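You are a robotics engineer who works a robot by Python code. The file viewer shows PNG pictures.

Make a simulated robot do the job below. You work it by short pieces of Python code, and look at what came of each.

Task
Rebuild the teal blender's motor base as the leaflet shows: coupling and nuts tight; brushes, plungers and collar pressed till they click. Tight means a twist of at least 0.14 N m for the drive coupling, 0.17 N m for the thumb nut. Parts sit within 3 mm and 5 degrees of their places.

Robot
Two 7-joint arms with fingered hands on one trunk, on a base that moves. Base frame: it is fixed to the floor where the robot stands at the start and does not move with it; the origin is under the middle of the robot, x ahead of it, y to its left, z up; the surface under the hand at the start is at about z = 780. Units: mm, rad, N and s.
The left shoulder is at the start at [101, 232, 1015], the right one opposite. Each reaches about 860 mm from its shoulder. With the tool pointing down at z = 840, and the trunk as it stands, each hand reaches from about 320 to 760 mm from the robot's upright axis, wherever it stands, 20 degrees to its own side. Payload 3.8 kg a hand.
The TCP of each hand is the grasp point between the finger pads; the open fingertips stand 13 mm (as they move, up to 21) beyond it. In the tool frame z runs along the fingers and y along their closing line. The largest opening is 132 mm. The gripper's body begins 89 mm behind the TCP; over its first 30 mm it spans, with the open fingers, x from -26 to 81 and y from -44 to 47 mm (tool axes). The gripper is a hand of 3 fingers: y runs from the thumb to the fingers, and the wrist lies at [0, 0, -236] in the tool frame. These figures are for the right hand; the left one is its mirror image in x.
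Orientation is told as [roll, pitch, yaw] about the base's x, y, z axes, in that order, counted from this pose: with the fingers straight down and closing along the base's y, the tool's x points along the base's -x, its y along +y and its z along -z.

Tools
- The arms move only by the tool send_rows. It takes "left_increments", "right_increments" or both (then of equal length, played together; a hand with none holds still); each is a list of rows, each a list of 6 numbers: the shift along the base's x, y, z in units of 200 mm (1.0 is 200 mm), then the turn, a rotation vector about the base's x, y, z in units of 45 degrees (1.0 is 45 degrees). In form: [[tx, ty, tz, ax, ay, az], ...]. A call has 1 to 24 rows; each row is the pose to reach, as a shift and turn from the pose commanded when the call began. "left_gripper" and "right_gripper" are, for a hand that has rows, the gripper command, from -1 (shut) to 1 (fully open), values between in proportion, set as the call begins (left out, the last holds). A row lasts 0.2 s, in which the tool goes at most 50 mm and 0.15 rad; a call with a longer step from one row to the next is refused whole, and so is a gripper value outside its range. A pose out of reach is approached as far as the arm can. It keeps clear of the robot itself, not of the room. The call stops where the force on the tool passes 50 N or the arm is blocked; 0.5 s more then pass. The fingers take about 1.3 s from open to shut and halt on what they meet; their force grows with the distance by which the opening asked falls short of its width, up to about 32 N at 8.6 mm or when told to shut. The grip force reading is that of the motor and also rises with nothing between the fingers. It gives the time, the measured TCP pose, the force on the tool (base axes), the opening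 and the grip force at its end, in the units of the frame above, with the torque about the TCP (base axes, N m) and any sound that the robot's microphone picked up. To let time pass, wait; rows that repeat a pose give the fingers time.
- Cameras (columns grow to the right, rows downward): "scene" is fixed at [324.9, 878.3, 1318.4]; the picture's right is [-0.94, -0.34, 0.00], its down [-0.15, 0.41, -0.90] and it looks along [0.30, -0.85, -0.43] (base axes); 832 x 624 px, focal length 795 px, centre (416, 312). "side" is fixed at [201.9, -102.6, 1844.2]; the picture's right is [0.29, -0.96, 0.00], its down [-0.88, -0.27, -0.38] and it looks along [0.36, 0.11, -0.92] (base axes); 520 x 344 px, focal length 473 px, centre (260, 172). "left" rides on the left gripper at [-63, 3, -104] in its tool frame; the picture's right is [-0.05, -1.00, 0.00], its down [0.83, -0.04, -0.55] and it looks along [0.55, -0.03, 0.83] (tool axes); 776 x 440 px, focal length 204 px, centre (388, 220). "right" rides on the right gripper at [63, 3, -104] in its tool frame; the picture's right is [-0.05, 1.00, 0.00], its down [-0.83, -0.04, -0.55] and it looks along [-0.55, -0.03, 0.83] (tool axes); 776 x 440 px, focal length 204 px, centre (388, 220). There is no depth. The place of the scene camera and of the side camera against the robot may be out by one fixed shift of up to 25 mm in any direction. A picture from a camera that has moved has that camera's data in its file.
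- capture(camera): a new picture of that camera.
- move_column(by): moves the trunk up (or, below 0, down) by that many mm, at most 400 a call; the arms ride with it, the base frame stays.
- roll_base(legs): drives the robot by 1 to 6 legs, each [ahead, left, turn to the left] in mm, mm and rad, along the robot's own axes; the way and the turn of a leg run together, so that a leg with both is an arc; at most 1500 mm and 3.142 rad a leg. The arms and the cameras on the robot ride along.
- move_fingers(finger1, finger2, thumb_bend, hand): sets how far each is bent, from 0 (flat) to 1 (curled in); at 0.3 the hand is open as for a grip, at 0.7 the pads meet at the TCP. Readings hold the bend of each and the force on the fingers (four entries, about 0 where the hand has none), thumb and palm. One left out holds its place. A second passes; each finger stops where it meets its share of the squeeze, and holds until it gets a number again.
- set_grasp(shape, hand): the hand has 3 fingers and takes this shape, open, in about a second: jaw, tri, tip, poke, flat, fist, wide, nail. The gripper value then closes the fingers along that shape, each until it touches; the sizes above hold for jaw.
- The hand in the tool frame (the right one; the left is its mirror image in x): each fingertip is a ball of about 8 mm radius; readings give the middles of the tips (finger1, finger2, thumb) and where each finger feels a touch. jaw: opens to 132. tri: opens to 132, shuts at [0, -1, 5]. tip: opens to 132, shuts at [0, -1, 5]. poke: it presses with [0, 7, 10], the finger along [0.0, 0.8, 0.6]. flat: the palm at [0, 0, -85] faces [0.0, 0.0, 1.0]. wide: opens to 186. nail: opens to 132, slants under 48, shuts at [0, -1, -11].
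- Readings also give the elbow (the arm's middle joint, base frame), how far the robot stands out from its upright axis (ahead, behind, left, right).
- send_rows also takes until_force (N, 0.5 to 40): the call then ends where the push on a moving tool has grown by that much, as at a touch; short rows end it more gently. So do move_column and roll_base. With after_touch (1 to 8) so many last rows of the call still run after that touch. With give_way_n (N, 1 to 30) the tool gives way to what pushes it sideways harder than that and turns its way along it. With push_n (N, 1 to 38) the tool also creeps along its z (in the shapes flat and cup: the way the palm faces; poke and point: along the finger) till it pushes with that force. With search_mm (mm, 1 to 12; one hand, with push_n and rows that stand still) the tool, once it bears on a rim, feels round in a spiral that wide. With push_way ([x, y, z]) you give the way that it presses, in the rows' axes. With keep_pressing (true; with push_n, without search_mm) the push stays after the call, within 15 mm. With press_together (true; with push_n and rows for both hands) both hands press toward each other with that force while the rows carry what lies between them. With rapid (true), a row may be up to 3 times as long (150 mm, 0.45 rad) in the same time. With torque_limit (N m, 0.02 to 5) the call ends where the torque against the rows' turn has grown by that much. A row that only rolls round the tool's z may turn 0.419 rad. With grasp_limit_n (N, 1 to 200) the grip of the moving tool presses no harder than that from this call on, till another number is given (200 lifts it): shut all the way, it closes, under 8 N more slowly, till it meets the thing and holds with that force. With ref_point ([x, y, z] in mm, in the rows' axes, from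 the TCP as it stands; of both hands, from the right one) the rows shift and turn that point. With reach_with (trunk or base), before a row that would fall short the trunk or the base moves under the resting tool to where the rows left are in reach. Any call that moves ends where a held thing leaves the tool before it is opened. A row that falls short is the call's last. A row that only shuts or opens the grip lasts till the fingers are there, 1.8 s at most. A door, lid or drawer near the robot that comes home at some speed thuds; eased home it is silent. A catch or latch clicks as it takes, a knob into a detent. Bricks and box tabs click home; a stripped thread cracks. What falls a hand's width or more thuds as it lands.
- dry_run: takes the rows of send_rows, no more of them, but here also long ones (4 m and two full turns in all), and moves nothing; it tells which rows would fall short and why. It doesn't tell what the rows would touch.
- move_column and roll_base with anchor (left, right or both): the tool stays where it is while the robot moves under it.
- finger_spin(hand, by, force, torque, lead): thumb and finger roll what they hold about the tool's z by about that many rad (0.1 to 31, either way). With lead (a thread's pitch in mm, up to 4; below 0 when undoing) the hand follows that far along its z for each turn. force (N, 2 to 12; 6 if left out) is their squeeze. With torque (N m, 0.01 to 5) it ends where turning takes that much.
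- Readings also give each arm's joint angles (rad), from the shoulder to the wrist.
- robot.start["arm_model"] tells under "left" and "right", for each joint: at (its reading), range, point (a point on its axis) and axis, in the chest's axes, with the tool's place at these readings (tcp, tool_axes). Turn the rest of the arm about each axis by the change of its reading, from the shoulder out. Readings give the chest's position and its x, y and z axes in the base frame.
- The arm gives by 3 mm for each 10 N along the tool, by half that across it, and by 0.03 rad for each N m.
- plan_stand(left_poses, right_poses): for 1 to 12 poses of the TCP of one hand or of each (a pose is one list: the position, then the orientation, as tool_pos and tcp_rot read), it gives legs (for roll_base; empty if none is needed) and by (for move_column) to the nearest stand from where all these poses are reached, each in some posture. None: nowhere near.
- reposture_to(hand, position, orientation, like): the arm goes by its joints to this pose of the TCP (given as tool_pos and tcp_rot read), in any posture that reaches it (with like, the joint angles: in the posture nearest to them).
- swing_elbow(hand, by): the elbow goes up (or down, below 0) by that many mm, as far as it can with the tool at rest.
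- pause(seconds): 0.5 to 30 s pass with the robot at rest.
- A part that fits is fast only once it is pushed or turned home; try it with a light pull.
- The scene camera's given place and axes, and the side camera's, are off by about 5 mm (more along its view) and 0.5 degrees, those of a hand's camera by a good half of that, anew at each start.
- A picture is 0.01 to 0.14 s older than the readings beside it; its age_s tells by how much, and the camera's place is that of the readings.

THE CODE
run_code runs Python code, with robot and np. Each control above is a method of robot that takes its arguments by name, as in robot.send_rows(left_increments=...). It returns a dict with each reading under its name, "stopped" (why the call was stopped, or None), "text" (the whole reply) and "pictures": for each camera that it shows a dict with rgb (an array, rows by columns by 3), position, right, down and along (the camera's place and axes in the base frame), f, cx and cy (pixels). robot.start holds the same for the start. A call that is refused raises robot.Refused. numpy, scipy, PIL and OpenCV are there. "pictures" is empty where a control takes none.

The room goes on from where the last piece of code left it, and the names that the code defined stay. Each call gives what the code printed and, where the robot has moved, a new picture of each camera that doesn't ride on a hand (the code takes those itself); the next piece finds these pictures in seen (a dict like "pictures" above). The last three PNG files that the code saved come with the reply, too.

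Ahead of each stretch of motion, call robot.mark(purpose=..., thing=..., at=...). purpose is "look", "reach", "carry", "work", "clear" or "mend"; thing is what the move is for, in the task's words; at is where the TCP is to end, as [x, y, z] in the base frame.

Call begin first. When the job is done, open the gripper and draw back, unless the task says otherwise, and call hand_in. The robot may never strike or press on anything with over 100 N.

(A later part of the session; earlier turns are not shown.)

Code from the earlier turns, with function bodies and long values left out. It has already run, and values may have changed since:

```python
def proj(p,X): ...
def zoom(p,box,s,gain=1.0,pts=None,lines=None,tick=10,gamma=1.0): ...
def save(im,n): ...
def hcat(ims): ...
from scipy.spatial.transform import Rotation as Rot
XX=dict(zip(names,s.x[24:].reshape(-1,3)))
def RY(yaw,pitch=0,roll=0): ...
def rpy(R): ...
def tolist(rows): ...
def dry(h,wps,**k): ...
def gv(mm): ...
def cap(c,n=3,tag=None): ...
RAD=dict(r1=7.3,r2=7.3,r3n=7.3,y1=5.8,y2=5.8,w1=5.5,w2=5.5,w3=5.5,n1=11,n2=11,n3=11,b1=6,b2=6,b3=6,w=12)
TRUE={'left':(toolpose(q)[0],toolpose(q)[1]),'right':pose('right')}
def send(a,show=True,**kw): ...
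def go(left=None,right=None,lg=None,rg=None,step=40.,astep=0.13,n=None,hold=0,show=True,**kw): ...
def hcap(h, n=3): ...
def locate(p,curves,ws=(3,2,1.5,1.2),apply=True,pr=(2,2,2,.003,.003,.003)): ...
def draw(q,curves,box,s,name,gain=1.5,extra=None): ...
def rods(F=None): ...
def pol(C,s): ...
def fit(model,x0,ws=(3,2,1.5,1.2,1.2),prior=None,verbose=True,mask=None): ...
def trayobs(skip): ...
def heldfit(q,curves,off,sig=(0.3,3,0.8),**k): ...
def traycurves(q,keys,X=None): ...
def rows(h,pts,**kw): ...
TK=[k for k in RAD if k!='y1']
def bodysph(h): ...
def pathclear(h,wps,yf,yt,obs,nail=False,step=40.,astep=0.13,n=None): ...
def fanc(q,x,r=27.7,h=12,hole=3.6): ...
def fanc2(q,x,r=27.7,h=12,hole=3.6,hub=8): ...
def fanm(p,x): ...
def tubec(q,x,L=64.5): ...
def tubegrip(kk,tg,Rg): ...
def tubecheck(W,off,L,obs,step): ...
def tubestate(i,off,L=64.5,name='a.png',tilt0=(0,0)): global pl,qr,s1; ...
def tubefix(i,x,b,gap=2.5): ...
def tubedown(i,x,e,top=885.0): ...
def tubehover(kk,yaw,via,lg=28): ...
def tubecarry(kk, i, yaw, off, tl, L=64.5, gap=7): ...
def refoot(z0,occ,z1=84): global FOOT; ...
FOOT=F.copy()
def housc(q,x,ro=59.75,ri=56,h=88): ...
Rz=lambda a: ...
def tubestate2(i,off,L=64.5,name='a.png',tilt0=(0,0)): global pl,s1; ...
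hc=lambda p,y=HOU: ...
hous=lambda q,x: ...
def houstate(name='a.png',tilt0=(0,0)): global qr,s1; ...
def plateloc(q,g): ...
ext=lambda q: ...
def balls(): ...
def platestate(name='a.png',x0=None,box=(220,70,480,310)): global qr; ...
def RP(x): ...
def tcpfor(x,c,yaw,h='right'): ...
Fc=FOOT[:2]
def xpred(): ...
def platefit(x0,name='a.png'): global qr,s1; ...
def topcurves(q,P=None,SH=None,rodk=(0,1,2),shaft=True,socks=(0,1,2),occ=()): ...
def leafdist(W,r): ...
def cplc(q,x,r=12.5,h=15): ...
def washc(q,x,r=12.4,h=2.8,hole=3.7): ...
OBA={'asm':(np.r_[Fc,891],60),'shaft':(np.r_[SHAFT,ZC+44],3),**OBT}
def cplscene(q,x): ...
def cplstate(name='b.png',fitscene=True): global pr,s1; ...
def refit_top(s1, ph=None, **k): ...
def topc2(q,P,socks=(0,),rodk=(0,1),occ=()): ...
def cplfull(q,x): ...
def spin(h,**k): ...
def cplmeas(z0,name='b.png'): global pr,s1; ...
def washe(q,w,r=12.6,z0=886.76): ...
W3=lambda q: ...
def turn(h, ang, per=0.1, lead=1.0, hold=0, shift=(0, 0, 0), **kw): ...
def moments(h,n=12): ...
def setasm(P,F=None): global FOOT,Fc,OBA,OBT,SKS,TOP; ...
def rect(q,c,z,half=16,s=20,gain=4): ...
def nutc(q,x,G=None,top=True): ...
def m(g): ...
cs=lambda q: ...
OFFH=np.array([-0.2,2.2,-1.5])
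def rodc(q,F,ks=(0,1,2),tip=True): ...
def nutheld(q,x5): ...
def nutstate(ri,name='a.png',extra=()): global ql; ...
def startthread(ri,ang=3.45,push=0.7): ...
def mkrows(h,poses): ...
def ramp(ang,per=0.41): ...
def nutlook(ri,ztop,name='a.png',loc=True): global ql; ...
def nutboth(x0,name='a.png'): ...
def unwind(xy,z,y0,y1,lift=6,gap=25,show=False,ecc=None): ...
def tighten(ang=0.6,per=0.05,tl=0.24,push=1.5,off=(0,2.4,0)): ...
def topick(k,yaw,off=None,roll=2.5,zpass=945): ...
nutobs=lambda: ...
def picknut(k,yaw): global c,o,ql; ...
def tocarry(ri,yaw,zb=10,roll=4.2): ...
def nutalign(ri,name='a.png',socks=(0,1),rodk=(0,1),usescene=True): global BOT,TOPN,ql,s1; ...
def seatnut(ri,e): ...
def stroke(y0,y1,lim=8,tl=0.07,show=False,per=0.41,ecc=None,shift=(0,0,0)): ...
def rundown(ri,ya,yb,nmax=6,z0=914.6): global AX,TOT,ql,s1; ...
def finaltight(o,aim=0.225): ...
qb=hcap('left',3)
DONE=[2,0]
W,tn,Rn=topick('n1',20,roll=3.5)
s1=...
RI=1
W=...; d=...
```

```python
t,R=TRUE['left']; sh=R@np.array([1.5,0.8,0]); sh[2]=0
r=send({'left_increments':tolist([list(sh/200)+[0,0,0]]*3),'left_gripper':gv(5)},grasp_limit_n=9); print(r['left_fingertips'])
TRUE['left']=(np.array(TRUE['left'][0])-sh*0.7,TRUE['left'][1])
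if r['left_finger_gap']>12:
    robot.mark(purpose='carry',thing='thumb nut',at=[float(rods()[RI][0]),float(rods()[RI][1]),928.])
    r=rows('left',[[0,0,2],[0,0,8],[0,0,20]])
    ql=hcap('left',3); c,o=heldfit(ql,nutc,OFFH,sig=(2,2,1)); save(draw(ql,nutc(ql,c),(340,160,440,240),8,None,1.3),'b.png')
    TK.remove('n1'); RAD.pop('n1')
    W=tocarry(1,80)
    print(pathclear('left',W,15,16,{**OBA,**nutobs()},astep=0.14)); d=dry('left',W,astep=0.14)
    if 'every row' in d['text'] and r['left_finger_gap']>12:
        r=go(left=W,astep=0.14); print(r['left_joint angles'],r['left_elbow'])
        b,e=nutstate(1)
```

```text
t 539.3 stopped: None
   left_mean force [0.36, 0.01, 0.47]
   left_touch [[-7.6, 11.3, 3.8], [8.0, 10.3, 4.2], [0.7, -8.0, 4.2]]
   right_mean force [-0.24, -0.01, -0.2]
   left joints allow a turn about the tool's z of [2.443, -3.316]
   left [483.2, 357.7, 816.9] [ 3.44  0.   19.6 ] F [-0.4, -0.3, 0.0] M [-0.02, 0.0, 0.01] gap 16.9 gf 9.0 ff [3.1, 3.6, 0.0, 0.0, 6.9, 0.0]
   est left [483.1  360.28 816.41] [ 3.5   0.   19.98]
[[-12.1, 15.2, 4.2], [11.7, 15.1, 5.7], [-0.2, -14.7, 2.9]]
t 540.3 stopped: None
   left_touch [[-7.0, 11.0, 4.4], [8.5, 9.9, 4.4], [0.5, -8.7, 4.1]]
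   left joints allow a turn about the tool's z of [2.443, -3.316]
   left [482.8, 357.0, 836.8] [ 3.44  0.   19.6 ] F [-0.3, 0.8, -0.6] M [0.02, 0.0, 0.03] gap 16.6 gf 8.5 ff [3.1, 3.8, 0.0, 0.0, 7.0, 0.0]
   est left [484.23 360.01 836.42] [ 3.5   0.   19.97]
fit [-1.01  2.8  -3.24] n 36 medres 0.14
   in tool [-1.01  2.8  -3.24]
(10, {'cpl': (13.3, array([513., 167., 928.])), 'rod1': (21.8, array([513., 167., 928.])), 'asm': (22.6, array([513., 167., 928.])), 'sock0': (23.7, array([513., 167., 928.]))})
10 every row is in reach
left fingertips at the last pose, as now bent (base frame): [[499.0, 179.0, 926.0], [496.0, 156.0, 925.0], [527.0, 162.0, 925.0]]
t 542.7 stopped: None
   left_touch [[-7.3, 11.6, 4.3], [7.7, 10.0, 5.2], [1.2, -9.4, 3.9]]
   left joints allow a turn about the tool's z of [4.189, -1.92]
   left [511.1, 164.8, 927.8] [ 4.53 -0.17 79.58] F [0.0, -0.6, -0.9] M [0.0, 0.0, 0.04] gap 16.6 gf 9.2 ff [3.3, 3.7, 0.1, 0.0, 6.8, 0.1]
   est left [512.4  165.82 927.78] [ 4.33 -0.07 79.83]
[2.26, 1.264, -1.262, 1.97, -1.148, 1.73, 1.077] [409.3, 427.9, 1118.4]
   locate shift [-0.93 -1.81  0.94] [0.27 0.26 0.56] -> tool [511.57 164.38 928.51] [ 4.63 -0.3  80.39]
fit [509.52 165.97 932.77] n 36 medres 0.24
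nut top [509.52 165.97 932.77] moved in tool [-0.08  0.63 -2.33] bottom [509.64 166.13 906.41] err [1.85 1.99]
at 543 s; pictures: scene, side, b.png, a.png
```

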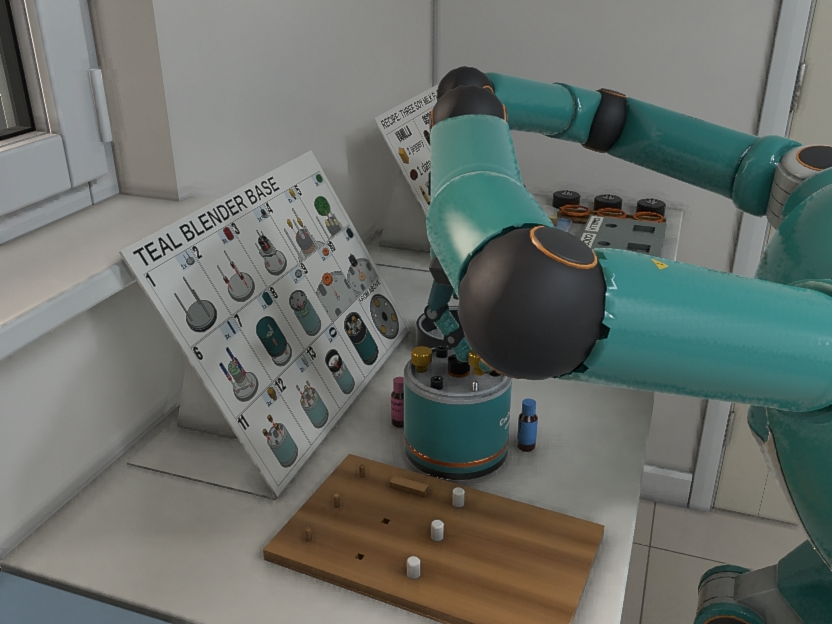

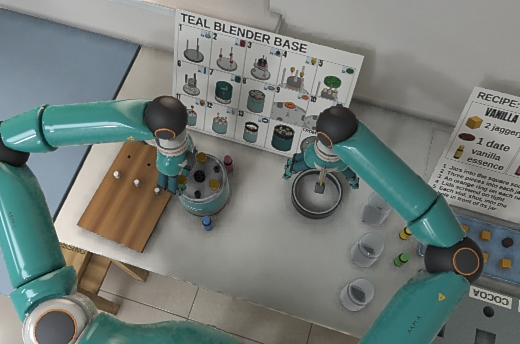

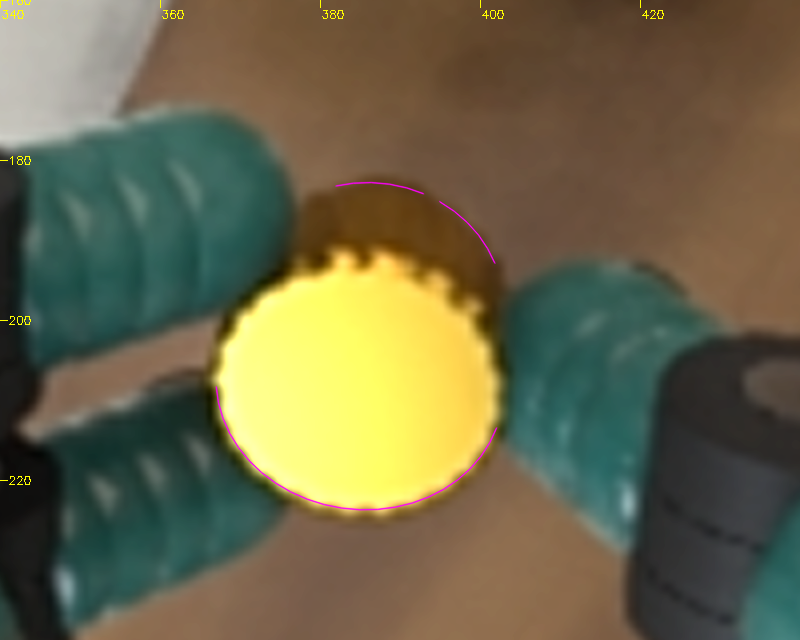

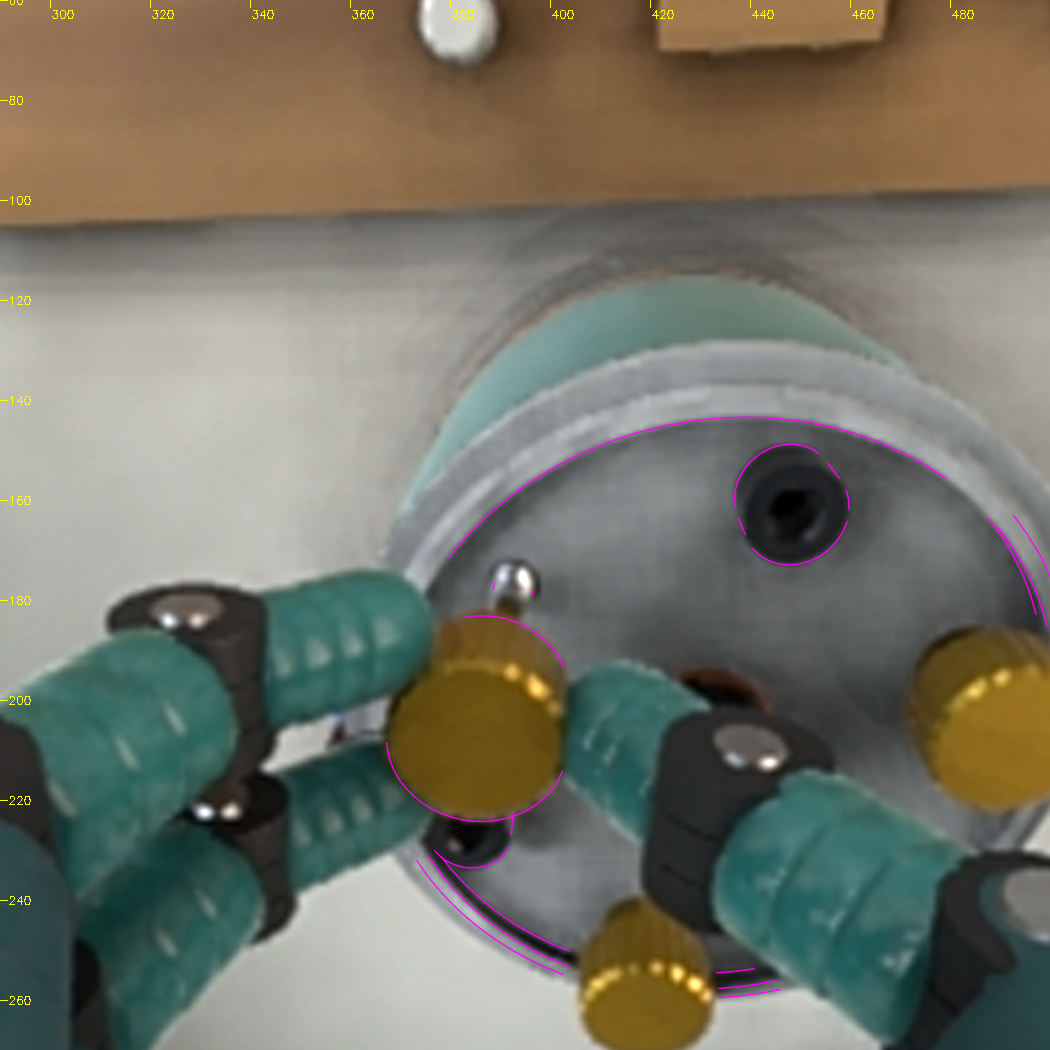

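```python
s1=cap('scene',5); xs=refit_top(s1,socks=(0,),rodk=(1,))
t,R=TRUE['left']; c=t+R@np.array([-0.3,2.7,-2.2])
def below_elbow(q,Cs):
    o=[]
    for C in Cs:
        uv=proj(q,np.asarray(C)); D=pol(np.asarray(C),getattr(C,'pol',0)); D.ok=getattr(C,'ok',np.ones(len(C),bool))&(np.hypot(uv[:,0]-533,uv[:,1]-304)>78); o.append(D)
    return o
x5=fit(lambda x:[(ql,C) for C in nutheld(ql,x)]+[(s1,C) for C in below_elbow(s1,nutheld(s1,x))],np.r_[c,0,0],prior=(1,1,1,.05,.05),ws=(2,1.5,1.2,1)); bot=x5[:3]+Rot.from_rotvec([x5[3],x5[4],0]).apply([0,0,-24])
print('tool',R.T@(x5[:3]-t),'tilt',np.degrees(x5[3:]),'bottom',bot,'in tool',R.T@(bot-t),'rod',rods()[1],'err',rods()[1]-bot[:2]); u=proj(s1,x5[:3])
save(hcat([draw(ql,nutheld(ql,x5)+rodc(ql,FOOT),(360,165,415,230),13,None,1.6),zoom(s1,(u[0]-20,u[1]-12,u[0]+20,u[1]+46),14,2.0),draw(s1,nutheld(s1,x5)+rodc(s1,FOOT,tip=False),(u[0]-20,u[1]-12,u[0]+20,u[1]+46),14,None,2.0)]),'a.png')
```

```text
fit [539.99 138.74  13.15] n 124 medres 0.38
fit [508.94 164.52 929.87   0.04  -0.01] n 76 medres 0.19
tool [ 0.3   2.72 -1.15] tilt [ 2.43 -0.31] bottom [509.07 165.54 905.89] in tool [-0.61  0.82 22.76] rod [511.49 168.12] err [2.42 2.58]
at 543 s; pictures: a.png
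```

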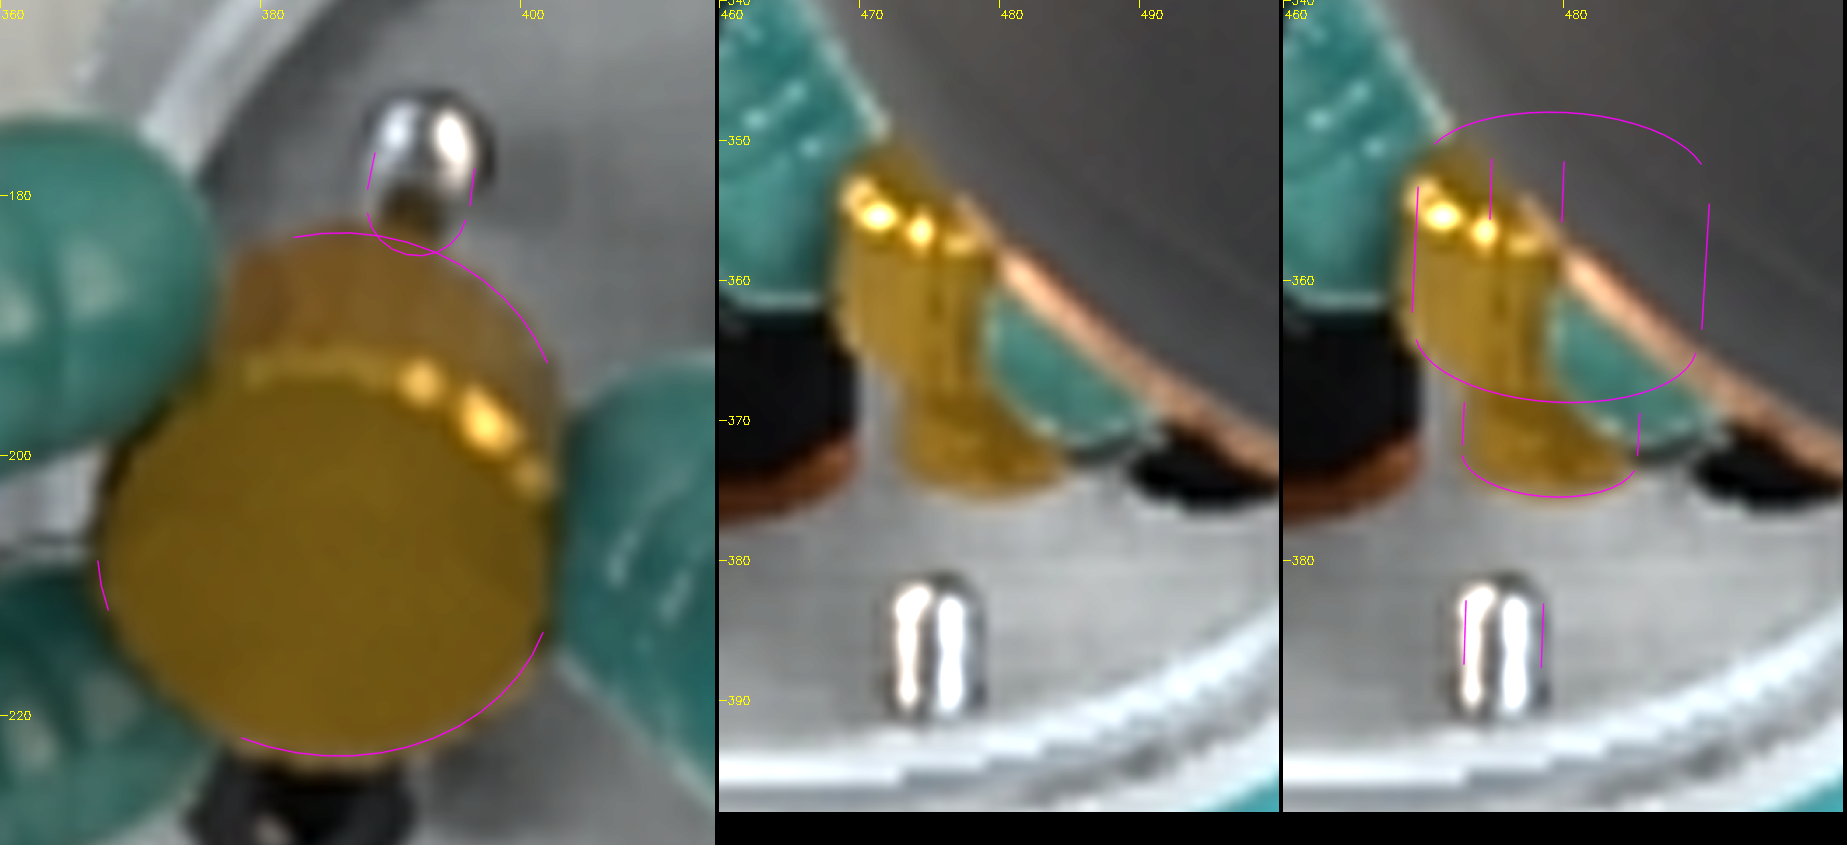

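```python
BOT=R.T@(bot-t); TOPN=np.array([-0.2,2.7,-1.6])
r=rows('left',[[1.2,1.3,-3],[2.1,2.2,-6.5],[2.1,2.2,-8.2],[2.1,2.2,-8.2]])
b,e=nutstate(1); s1=cap('scene',5); u=proj(s1,b); t,R=TRUE['left']
save(hcat([zoom(s1,(u[0]-20,u[1]-26,u[0]+20,u[1]+20),14,2.0),draw(s1,nutc(s1,b+[0,0,24])+rodc(s1,FOOT,tip=False),(u[0]-20,u[1]-26,u[0]+20,u[1]+20),14,None,2.0)]),'b.png')
```

```text
t 543.8 stopped: None
   left_touch [[-7.1, 10.7, 3.3], [7.6, 10.1, 5.2], [0.2, -8.7, 3.8]]
   left joints allow a turn about the tool's z of [4.189, -1.92]
   left [515.4, 166.2, 921.7] [ 4.53 -0.06 79.47] F [-0.3, 0.4, -0.4] M [-0.02, 0.01, 0.03] gap 16.6 gf 9.1 ff [3.4, 3.8, 0.0, 0.1, 7.1, 0.0]
   est left [513.7  166.58 920.33] [ 4.63 -0.29 80.38]
   locate shift [0.99 0.26 1.07] [-0.03 -0.09 -0.08] -> tool [514.76 166.81 921.42] [ 4.54 -0.27 80.3 ]
fit [512.74 168.87 926.09] n 36 medres 0.22
nut top [512.74 168.87 926.09] moved in tool [-1.52  0.   -2.86] bottom [512.3  167.95 898.81] err [-0.81  0.17]
at 544 s; pictures: scene, side, a.png, b.png
```

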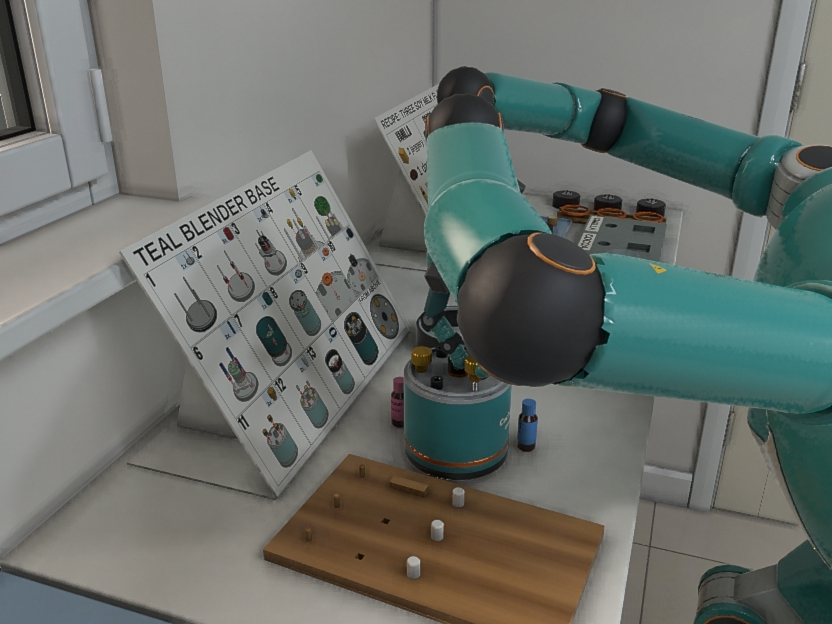

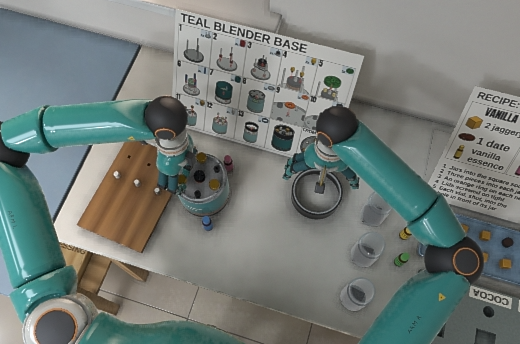

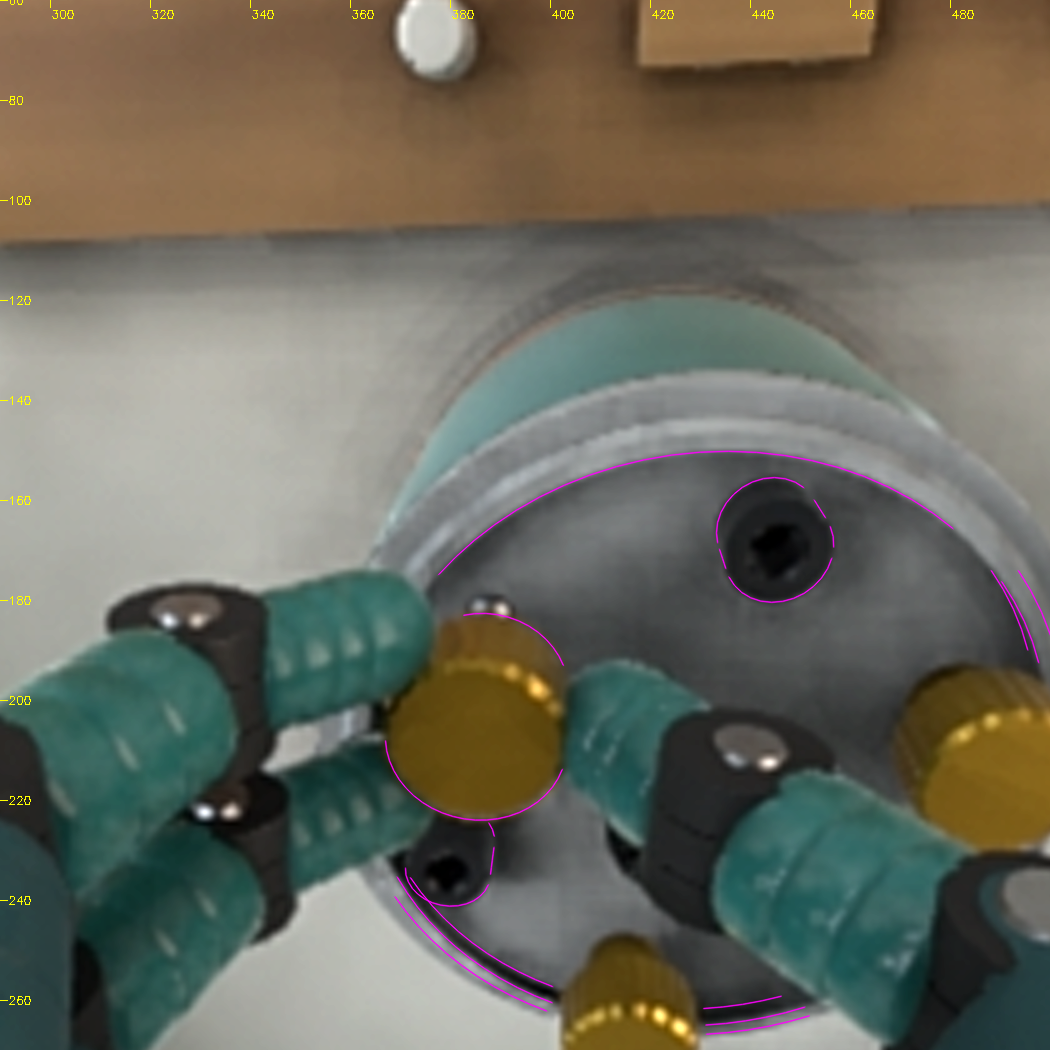

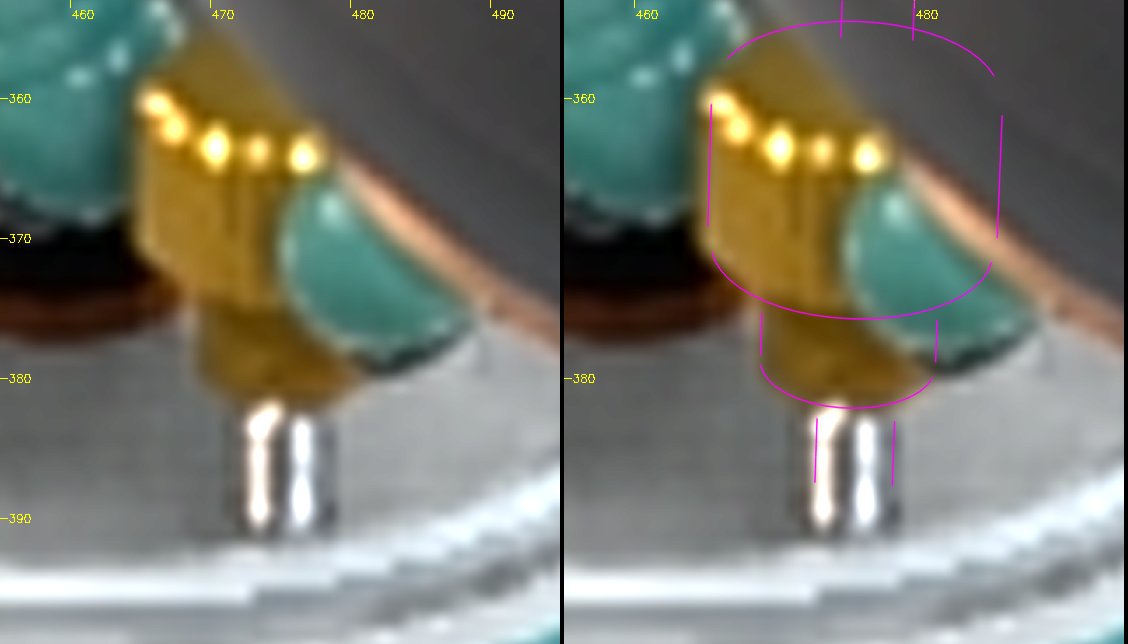

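```python
dx,dy=-0.4,0.1
r=rows('left',[[dx,dy,-1.2],[dx,dy,-2.4]]+[[dx,dy,-2.4-0.85*(i+1)] for i in range(11)],until_force=2.5)
b,e=nutstate(1)
if r['stopped'] and b[2]<892.4:
    TOT=np.degrees(startthread(1,ang=2.7))
```

```text
t 546.5 stopped: stopped in row 11 (left hand): the force on the tool changed by as much as was asked; the commanded pose now lies on the row's line, as far along as the tool got
   left_touch [[-7.8, 10.5, 3.4], [8.6, 10.4, 5.4], [1.1, -7.7, 2.5]]
   left joints allow a turn about the tool's z of [4.189, -1.92]
   stopped in row 11 (left hand) the force on the tool changed by as much as was asked; the commanded pose now lies on the row's line, as far along as the tool got
   left [514.0, 167.2, 913.1] [ 4.53 -0.06 79.47] F [-0.3, 0.1, 1.6] M [-0.01, 0.01, 0.0] gap 14.7 gf 9.0 ff [2.7, 4.2, 0.0, 0.0, 6.4, 0.1]
   est left [514.  167.2 913.1] [ 4.54 -0.27 80.3 ]
   locate shift [-0.05  0.89 -0.11] [-0.08 -0.02  0.05] -> tool [514.04 167.94 913.08] [ 4.5  -0.2  80.34]
fit [511.46 168.85 915.64] n 28 medres 0.11
nut top [511.46 168.85 915.64] moved in tool [-0.28  0.18 -0.74] bottom [511.59 169.05 890.46] err [-0.09 -0.93]
t 550.7 stopped: None
   left_touch [[-7.1, 10.4, 3.2], [9.1, 9.8, 4.8], [0.4, -8.9, 3.0]]
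   left joints allow a turn about the tool's z of [1.396, -4.538]
   left [508.3, 166.6, 912.6] [  4.35   0.06 -75.29] F [-0.1, -1.6, 0.8] M [0.01, 0.04, 0.01] gap 14.7 gf 9.3 ff [3.7, 4.5, 0.0, 0.1, 7.1, 0.0]
   turned 2.7 [2.066, 1.269, -1.012, 2.128, -1.319, 1.778, -1.51] [411.7, 438.5, 1078.9]
at 551 s; pictures: scene, side, a.png
```

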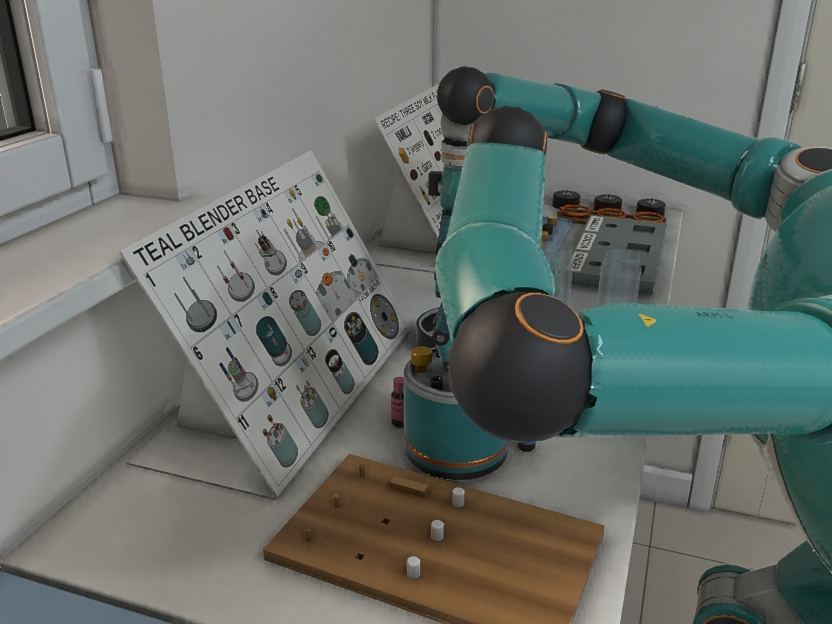

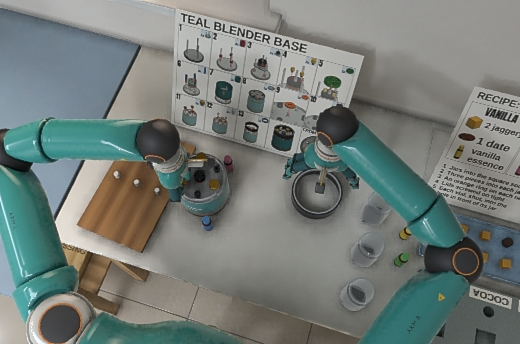

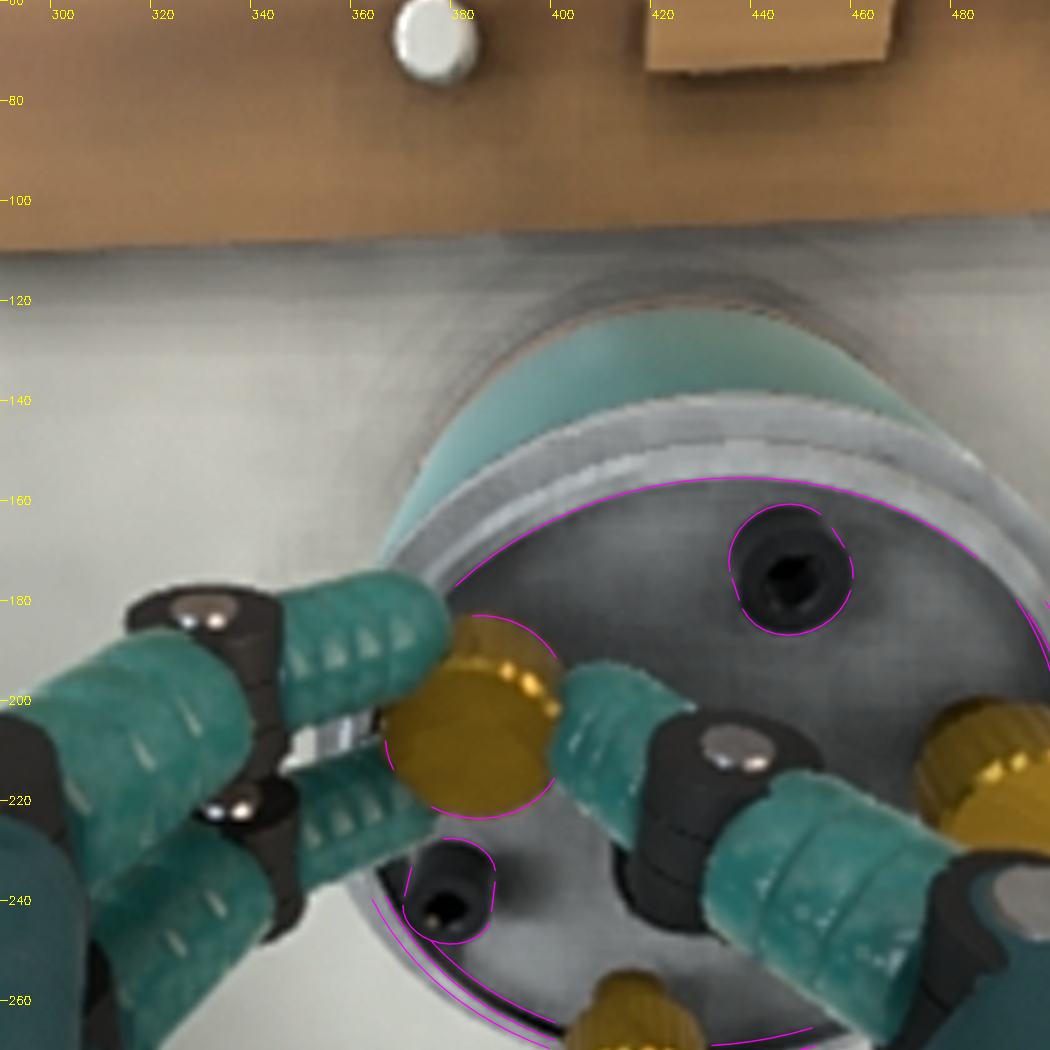

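```python
AX=np.array([511.5,168.4])
r=unwind(AX,914.6-TOT/360+0.6,np.degrees(rpy(TRUE['left'][1]))[2],160,show=True); print(r['left_joint angles'])
s1=cap('scene',5); x,o=nutlook(1,914.2,name='b.png'); x=nutboth(np.r_[AX,914.2])
```

```text
t 554.6 stopped: None
   left joints allow a turn about the tool's z of [5.585, -0.524]
   left [513.1, 167.0, 915.6] [ -0.11   0.   159.45] F [-0.5, 0.4, -0.2] M [-0.02, 0.0, 0.0] gap 25.3 gf 0.1 ff [0.0, 0.0, 0.1, 0.0, 0.0, 0.0]
[2.328, 1.325, -1.384, 2.065, -1.199, 1.602, 2.471]
   locate shift [-0.32 -1.25 -0.49] [0.12 0.03 0.19] -> tool [511.53 168.5  914.23] [ -0.1   -0.07 160.19]
nut top [510.15 168.62 915.92] in tool [-1.34  0.35 -1.69]
fit [511.06 168.49 914.45] n 125 medres 0.19
nut [511.06 168.49 914.45] in tool [-0.44  0.17 -0.22]
at 555 s; pictures: scene, side, b.png, a.png
```

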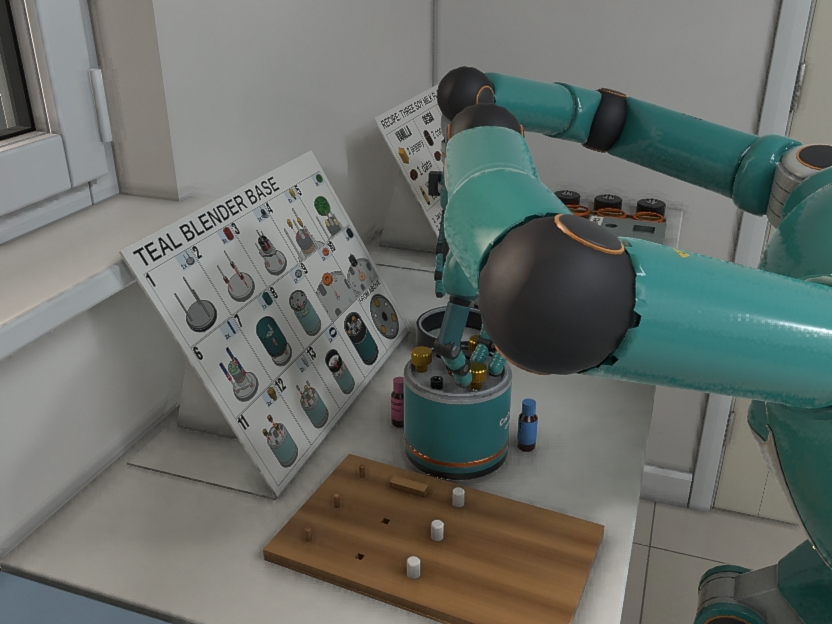

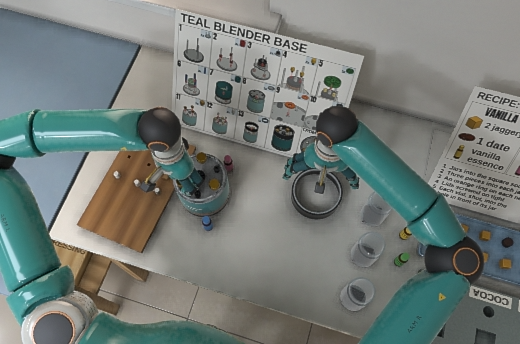

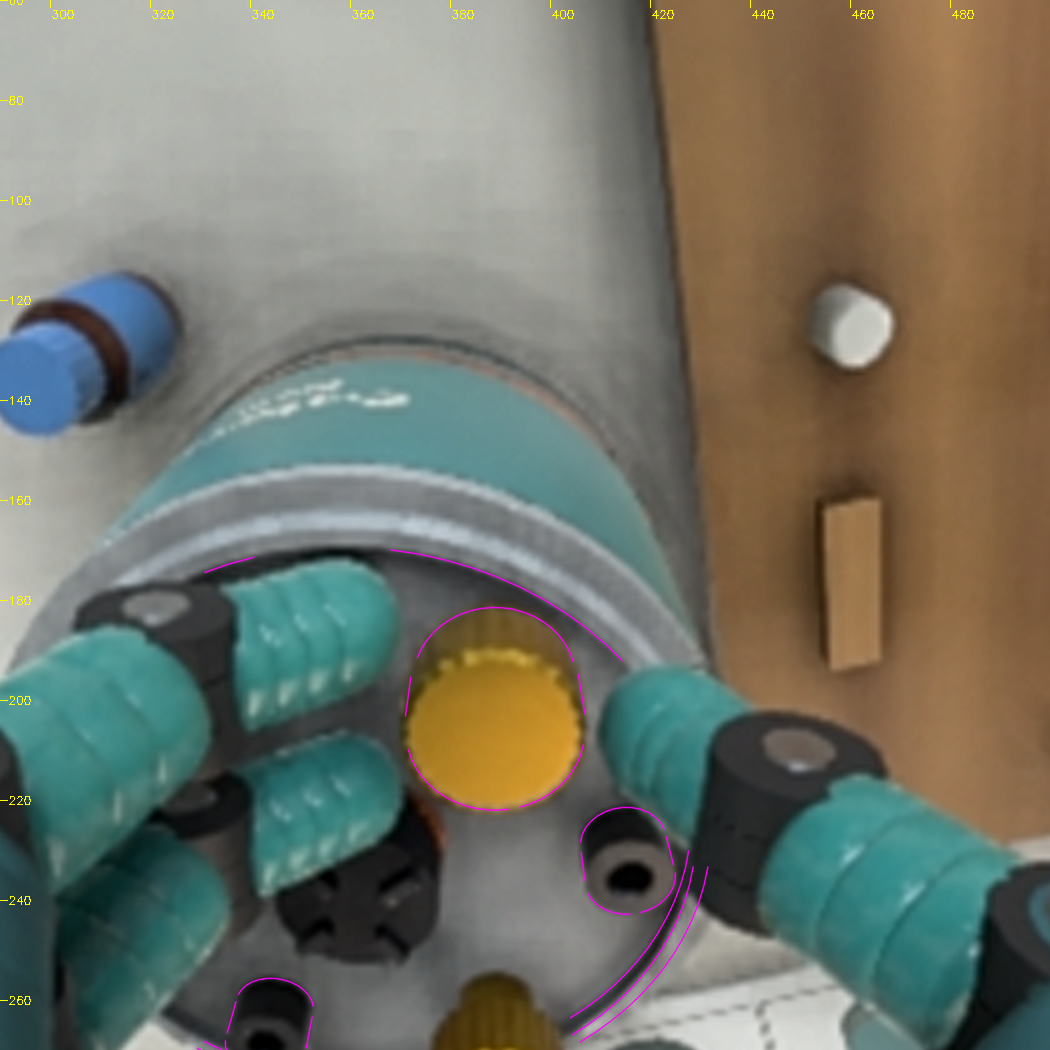

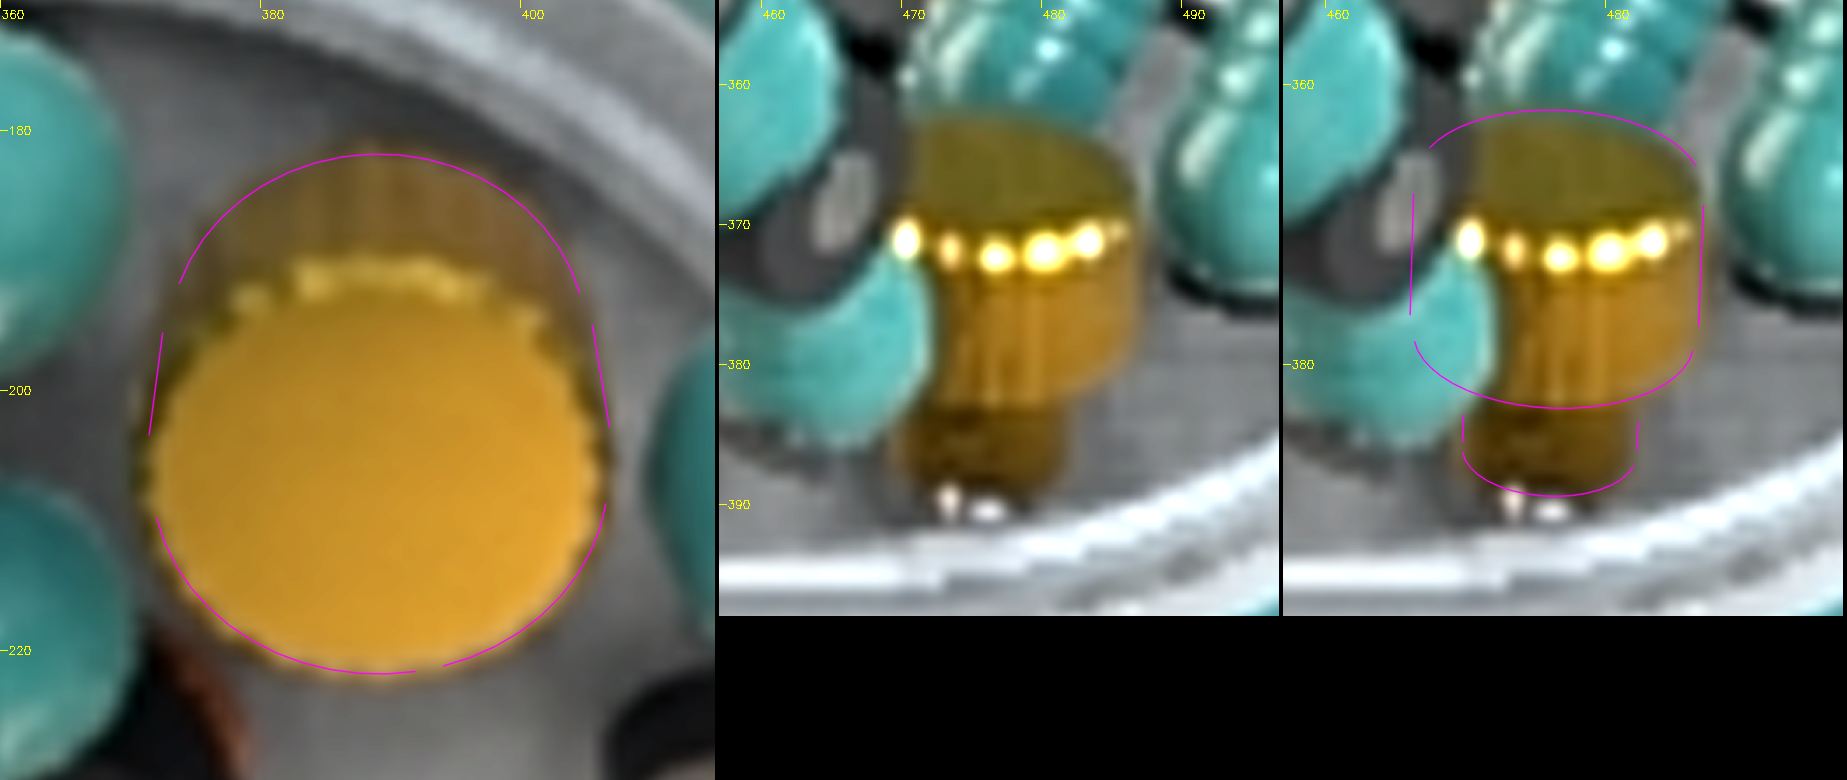

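```python
done,r=stroke(160,-78,shift=(-0.1,0.4,0.4)); TOT+=done; AX=AX+[-0.1,0.4]
ok=rundown(1,160,-78,nmax=6,z0=914.85); print(ok,TOT)
x,o=nutlook(1,910.5,loc=False)
```

```text
stroke 238 deg None F [-2.2, -0.2, 0.2] M [-0.01, 0.04, 0.03] ff [3.6, 4.2, 0.0, 0.1, 9.2, 0.0] pos [508.7, 167.2, 914.2] j [2.056, 1.265, -1.014, 2.061, -1.258, 1.787, -1.62]
   locate shift [-0.89 -3.16  0.06] [0.36 0.02 1.47] -> tool [511.24 168.78 914.3 ] [ -0.34  -0.14 161.47]
   expected top 913.8 scene [511.17 168.31 912.57] hand [511.06 168.3  913.78] in tool [-0.01  0.51  0.52]
stroke 238 deg None F [-3.6, 1.3, -0.1] M [0.0, 0.06, 0.01] ff [2.9, 3.5, 0.1, 0.0, 7.4, 0.0] pos [510.9, 167.6, 912.8] j [2.056, 1.265, -1.028, 2.061, -1.267, 1.778, -1.62]
   locate shift [-0.44 -3.47 -0.05] [ 0.29 -0.    1.96] -> tool [511.85 168.84 913.57] [ -0.27  -0.09 161.96]
   expected top 913.1 scene [511.51 168.3  911.96] hand [511.01 168.3  913.11] in tool [-0.62  0.78  0.46]
stroke 238 deg None F [-2.3, 1.6, 0.9] M [0.04, 0.0, 0.05] ff [2.8, 5.4, 0.0, 0.0, 8.5, 0.0] pos [510.0, 169.7, 913.9] j [2.037, 1.26, -1.026, 2.061, -1.279, 1.778, -1.627]
   locate shift [-0.83 -5.2   0.27] [ 0.06 -0.09  2.54] -> tool [511.8  167.3  913.39] [ -0.08   0.07 162.54]
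   expected top 912.4 scene [512.25 168.62 911.33] hand [510.07 168.62 913.94] in tool [-2.05 -0.74 -0.55]
check
False 868.6986046853223
nut top [510.01 171.12 913.69] in tool [-2.1  -0.7  -0.64]
at 578 s; pictures: scene, side, a.png
```

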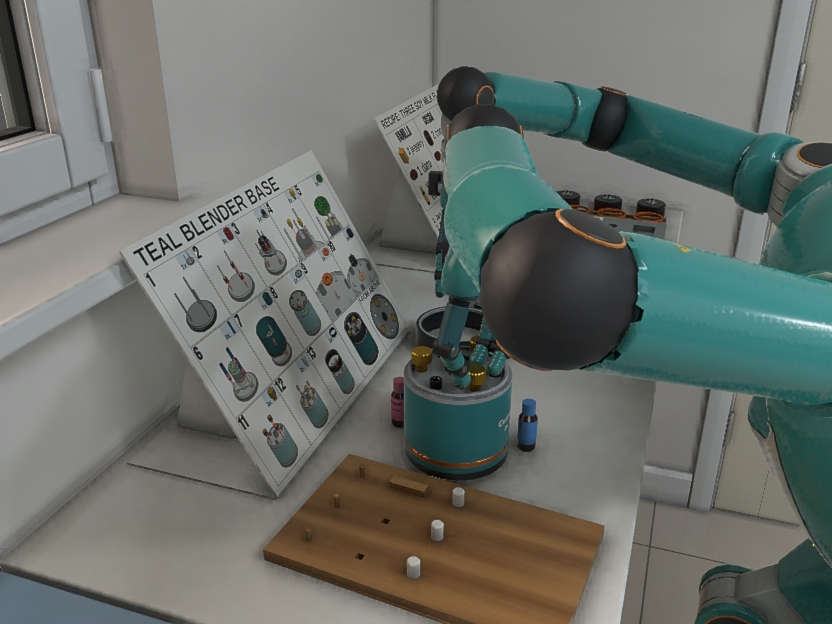

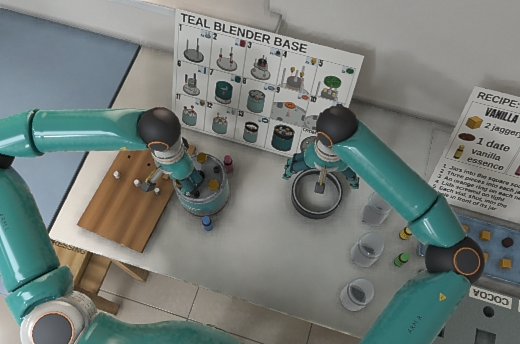

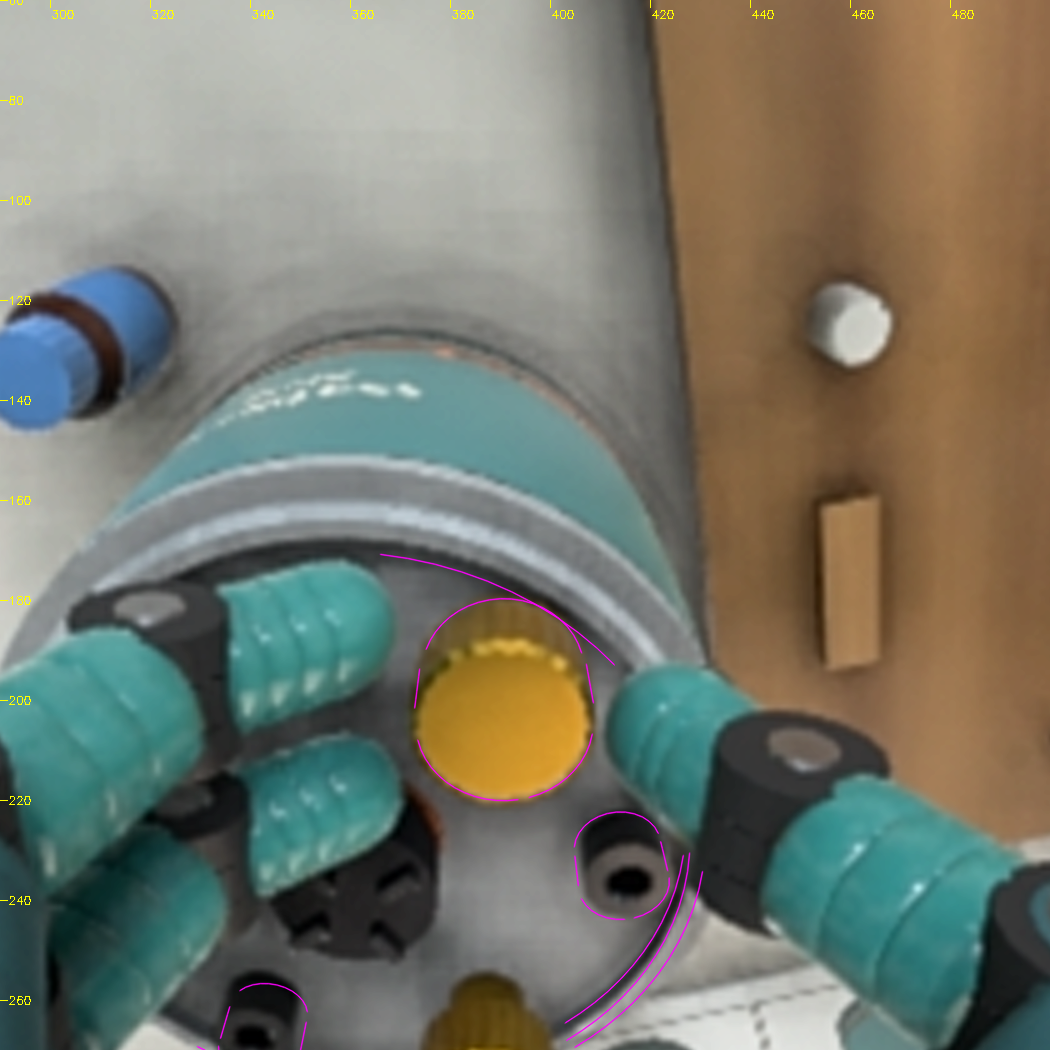

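```python
s1=cap('scene',5); xs=refit_top(s1,socks=(0,),rodk=())
setasm([xs[0]+0.2,xs[1]-0.1,886.76,xs[2]],[xs[0]+0.1,xs[1]-0.1,799.15,xs[2]-0.2]); print(rods())
ql=locate(hcap('left',4),lambda q:topcurves(q,shaft=False,rodk=(),occ=[(rods()[1],11.3,898,912.5),(Fc,12.5,889,903)]+[(rods()[j],11.5,887,911.5) for j in DONE]),apply=False)
x=nutboth(np.r_[rods()[1],912.4]); print(TRUE['left'][0],AX)
```

```text
fit [539.4  139.55  11.13] n 145 medres 0.36
[[579.66 147.2 ]
 [512.7  170.35]
 [526.13 100.79]]
   locate shift [ 0.61 -0.25 -0.37] [ 0.08 -0.34 -0.3 ] -> tool [512.89 169.33 913.01] [ -0.2   0.3 159.7]
fit [511.76 170.61 912.66] n 128 medres 0.22
nut [511.76 170.61 912.66] in tool [-1.51 -0.82  0.34]
[511.74 169.74 913.04] [511.4 168.8]
at 578 s; pictures: a.png
```

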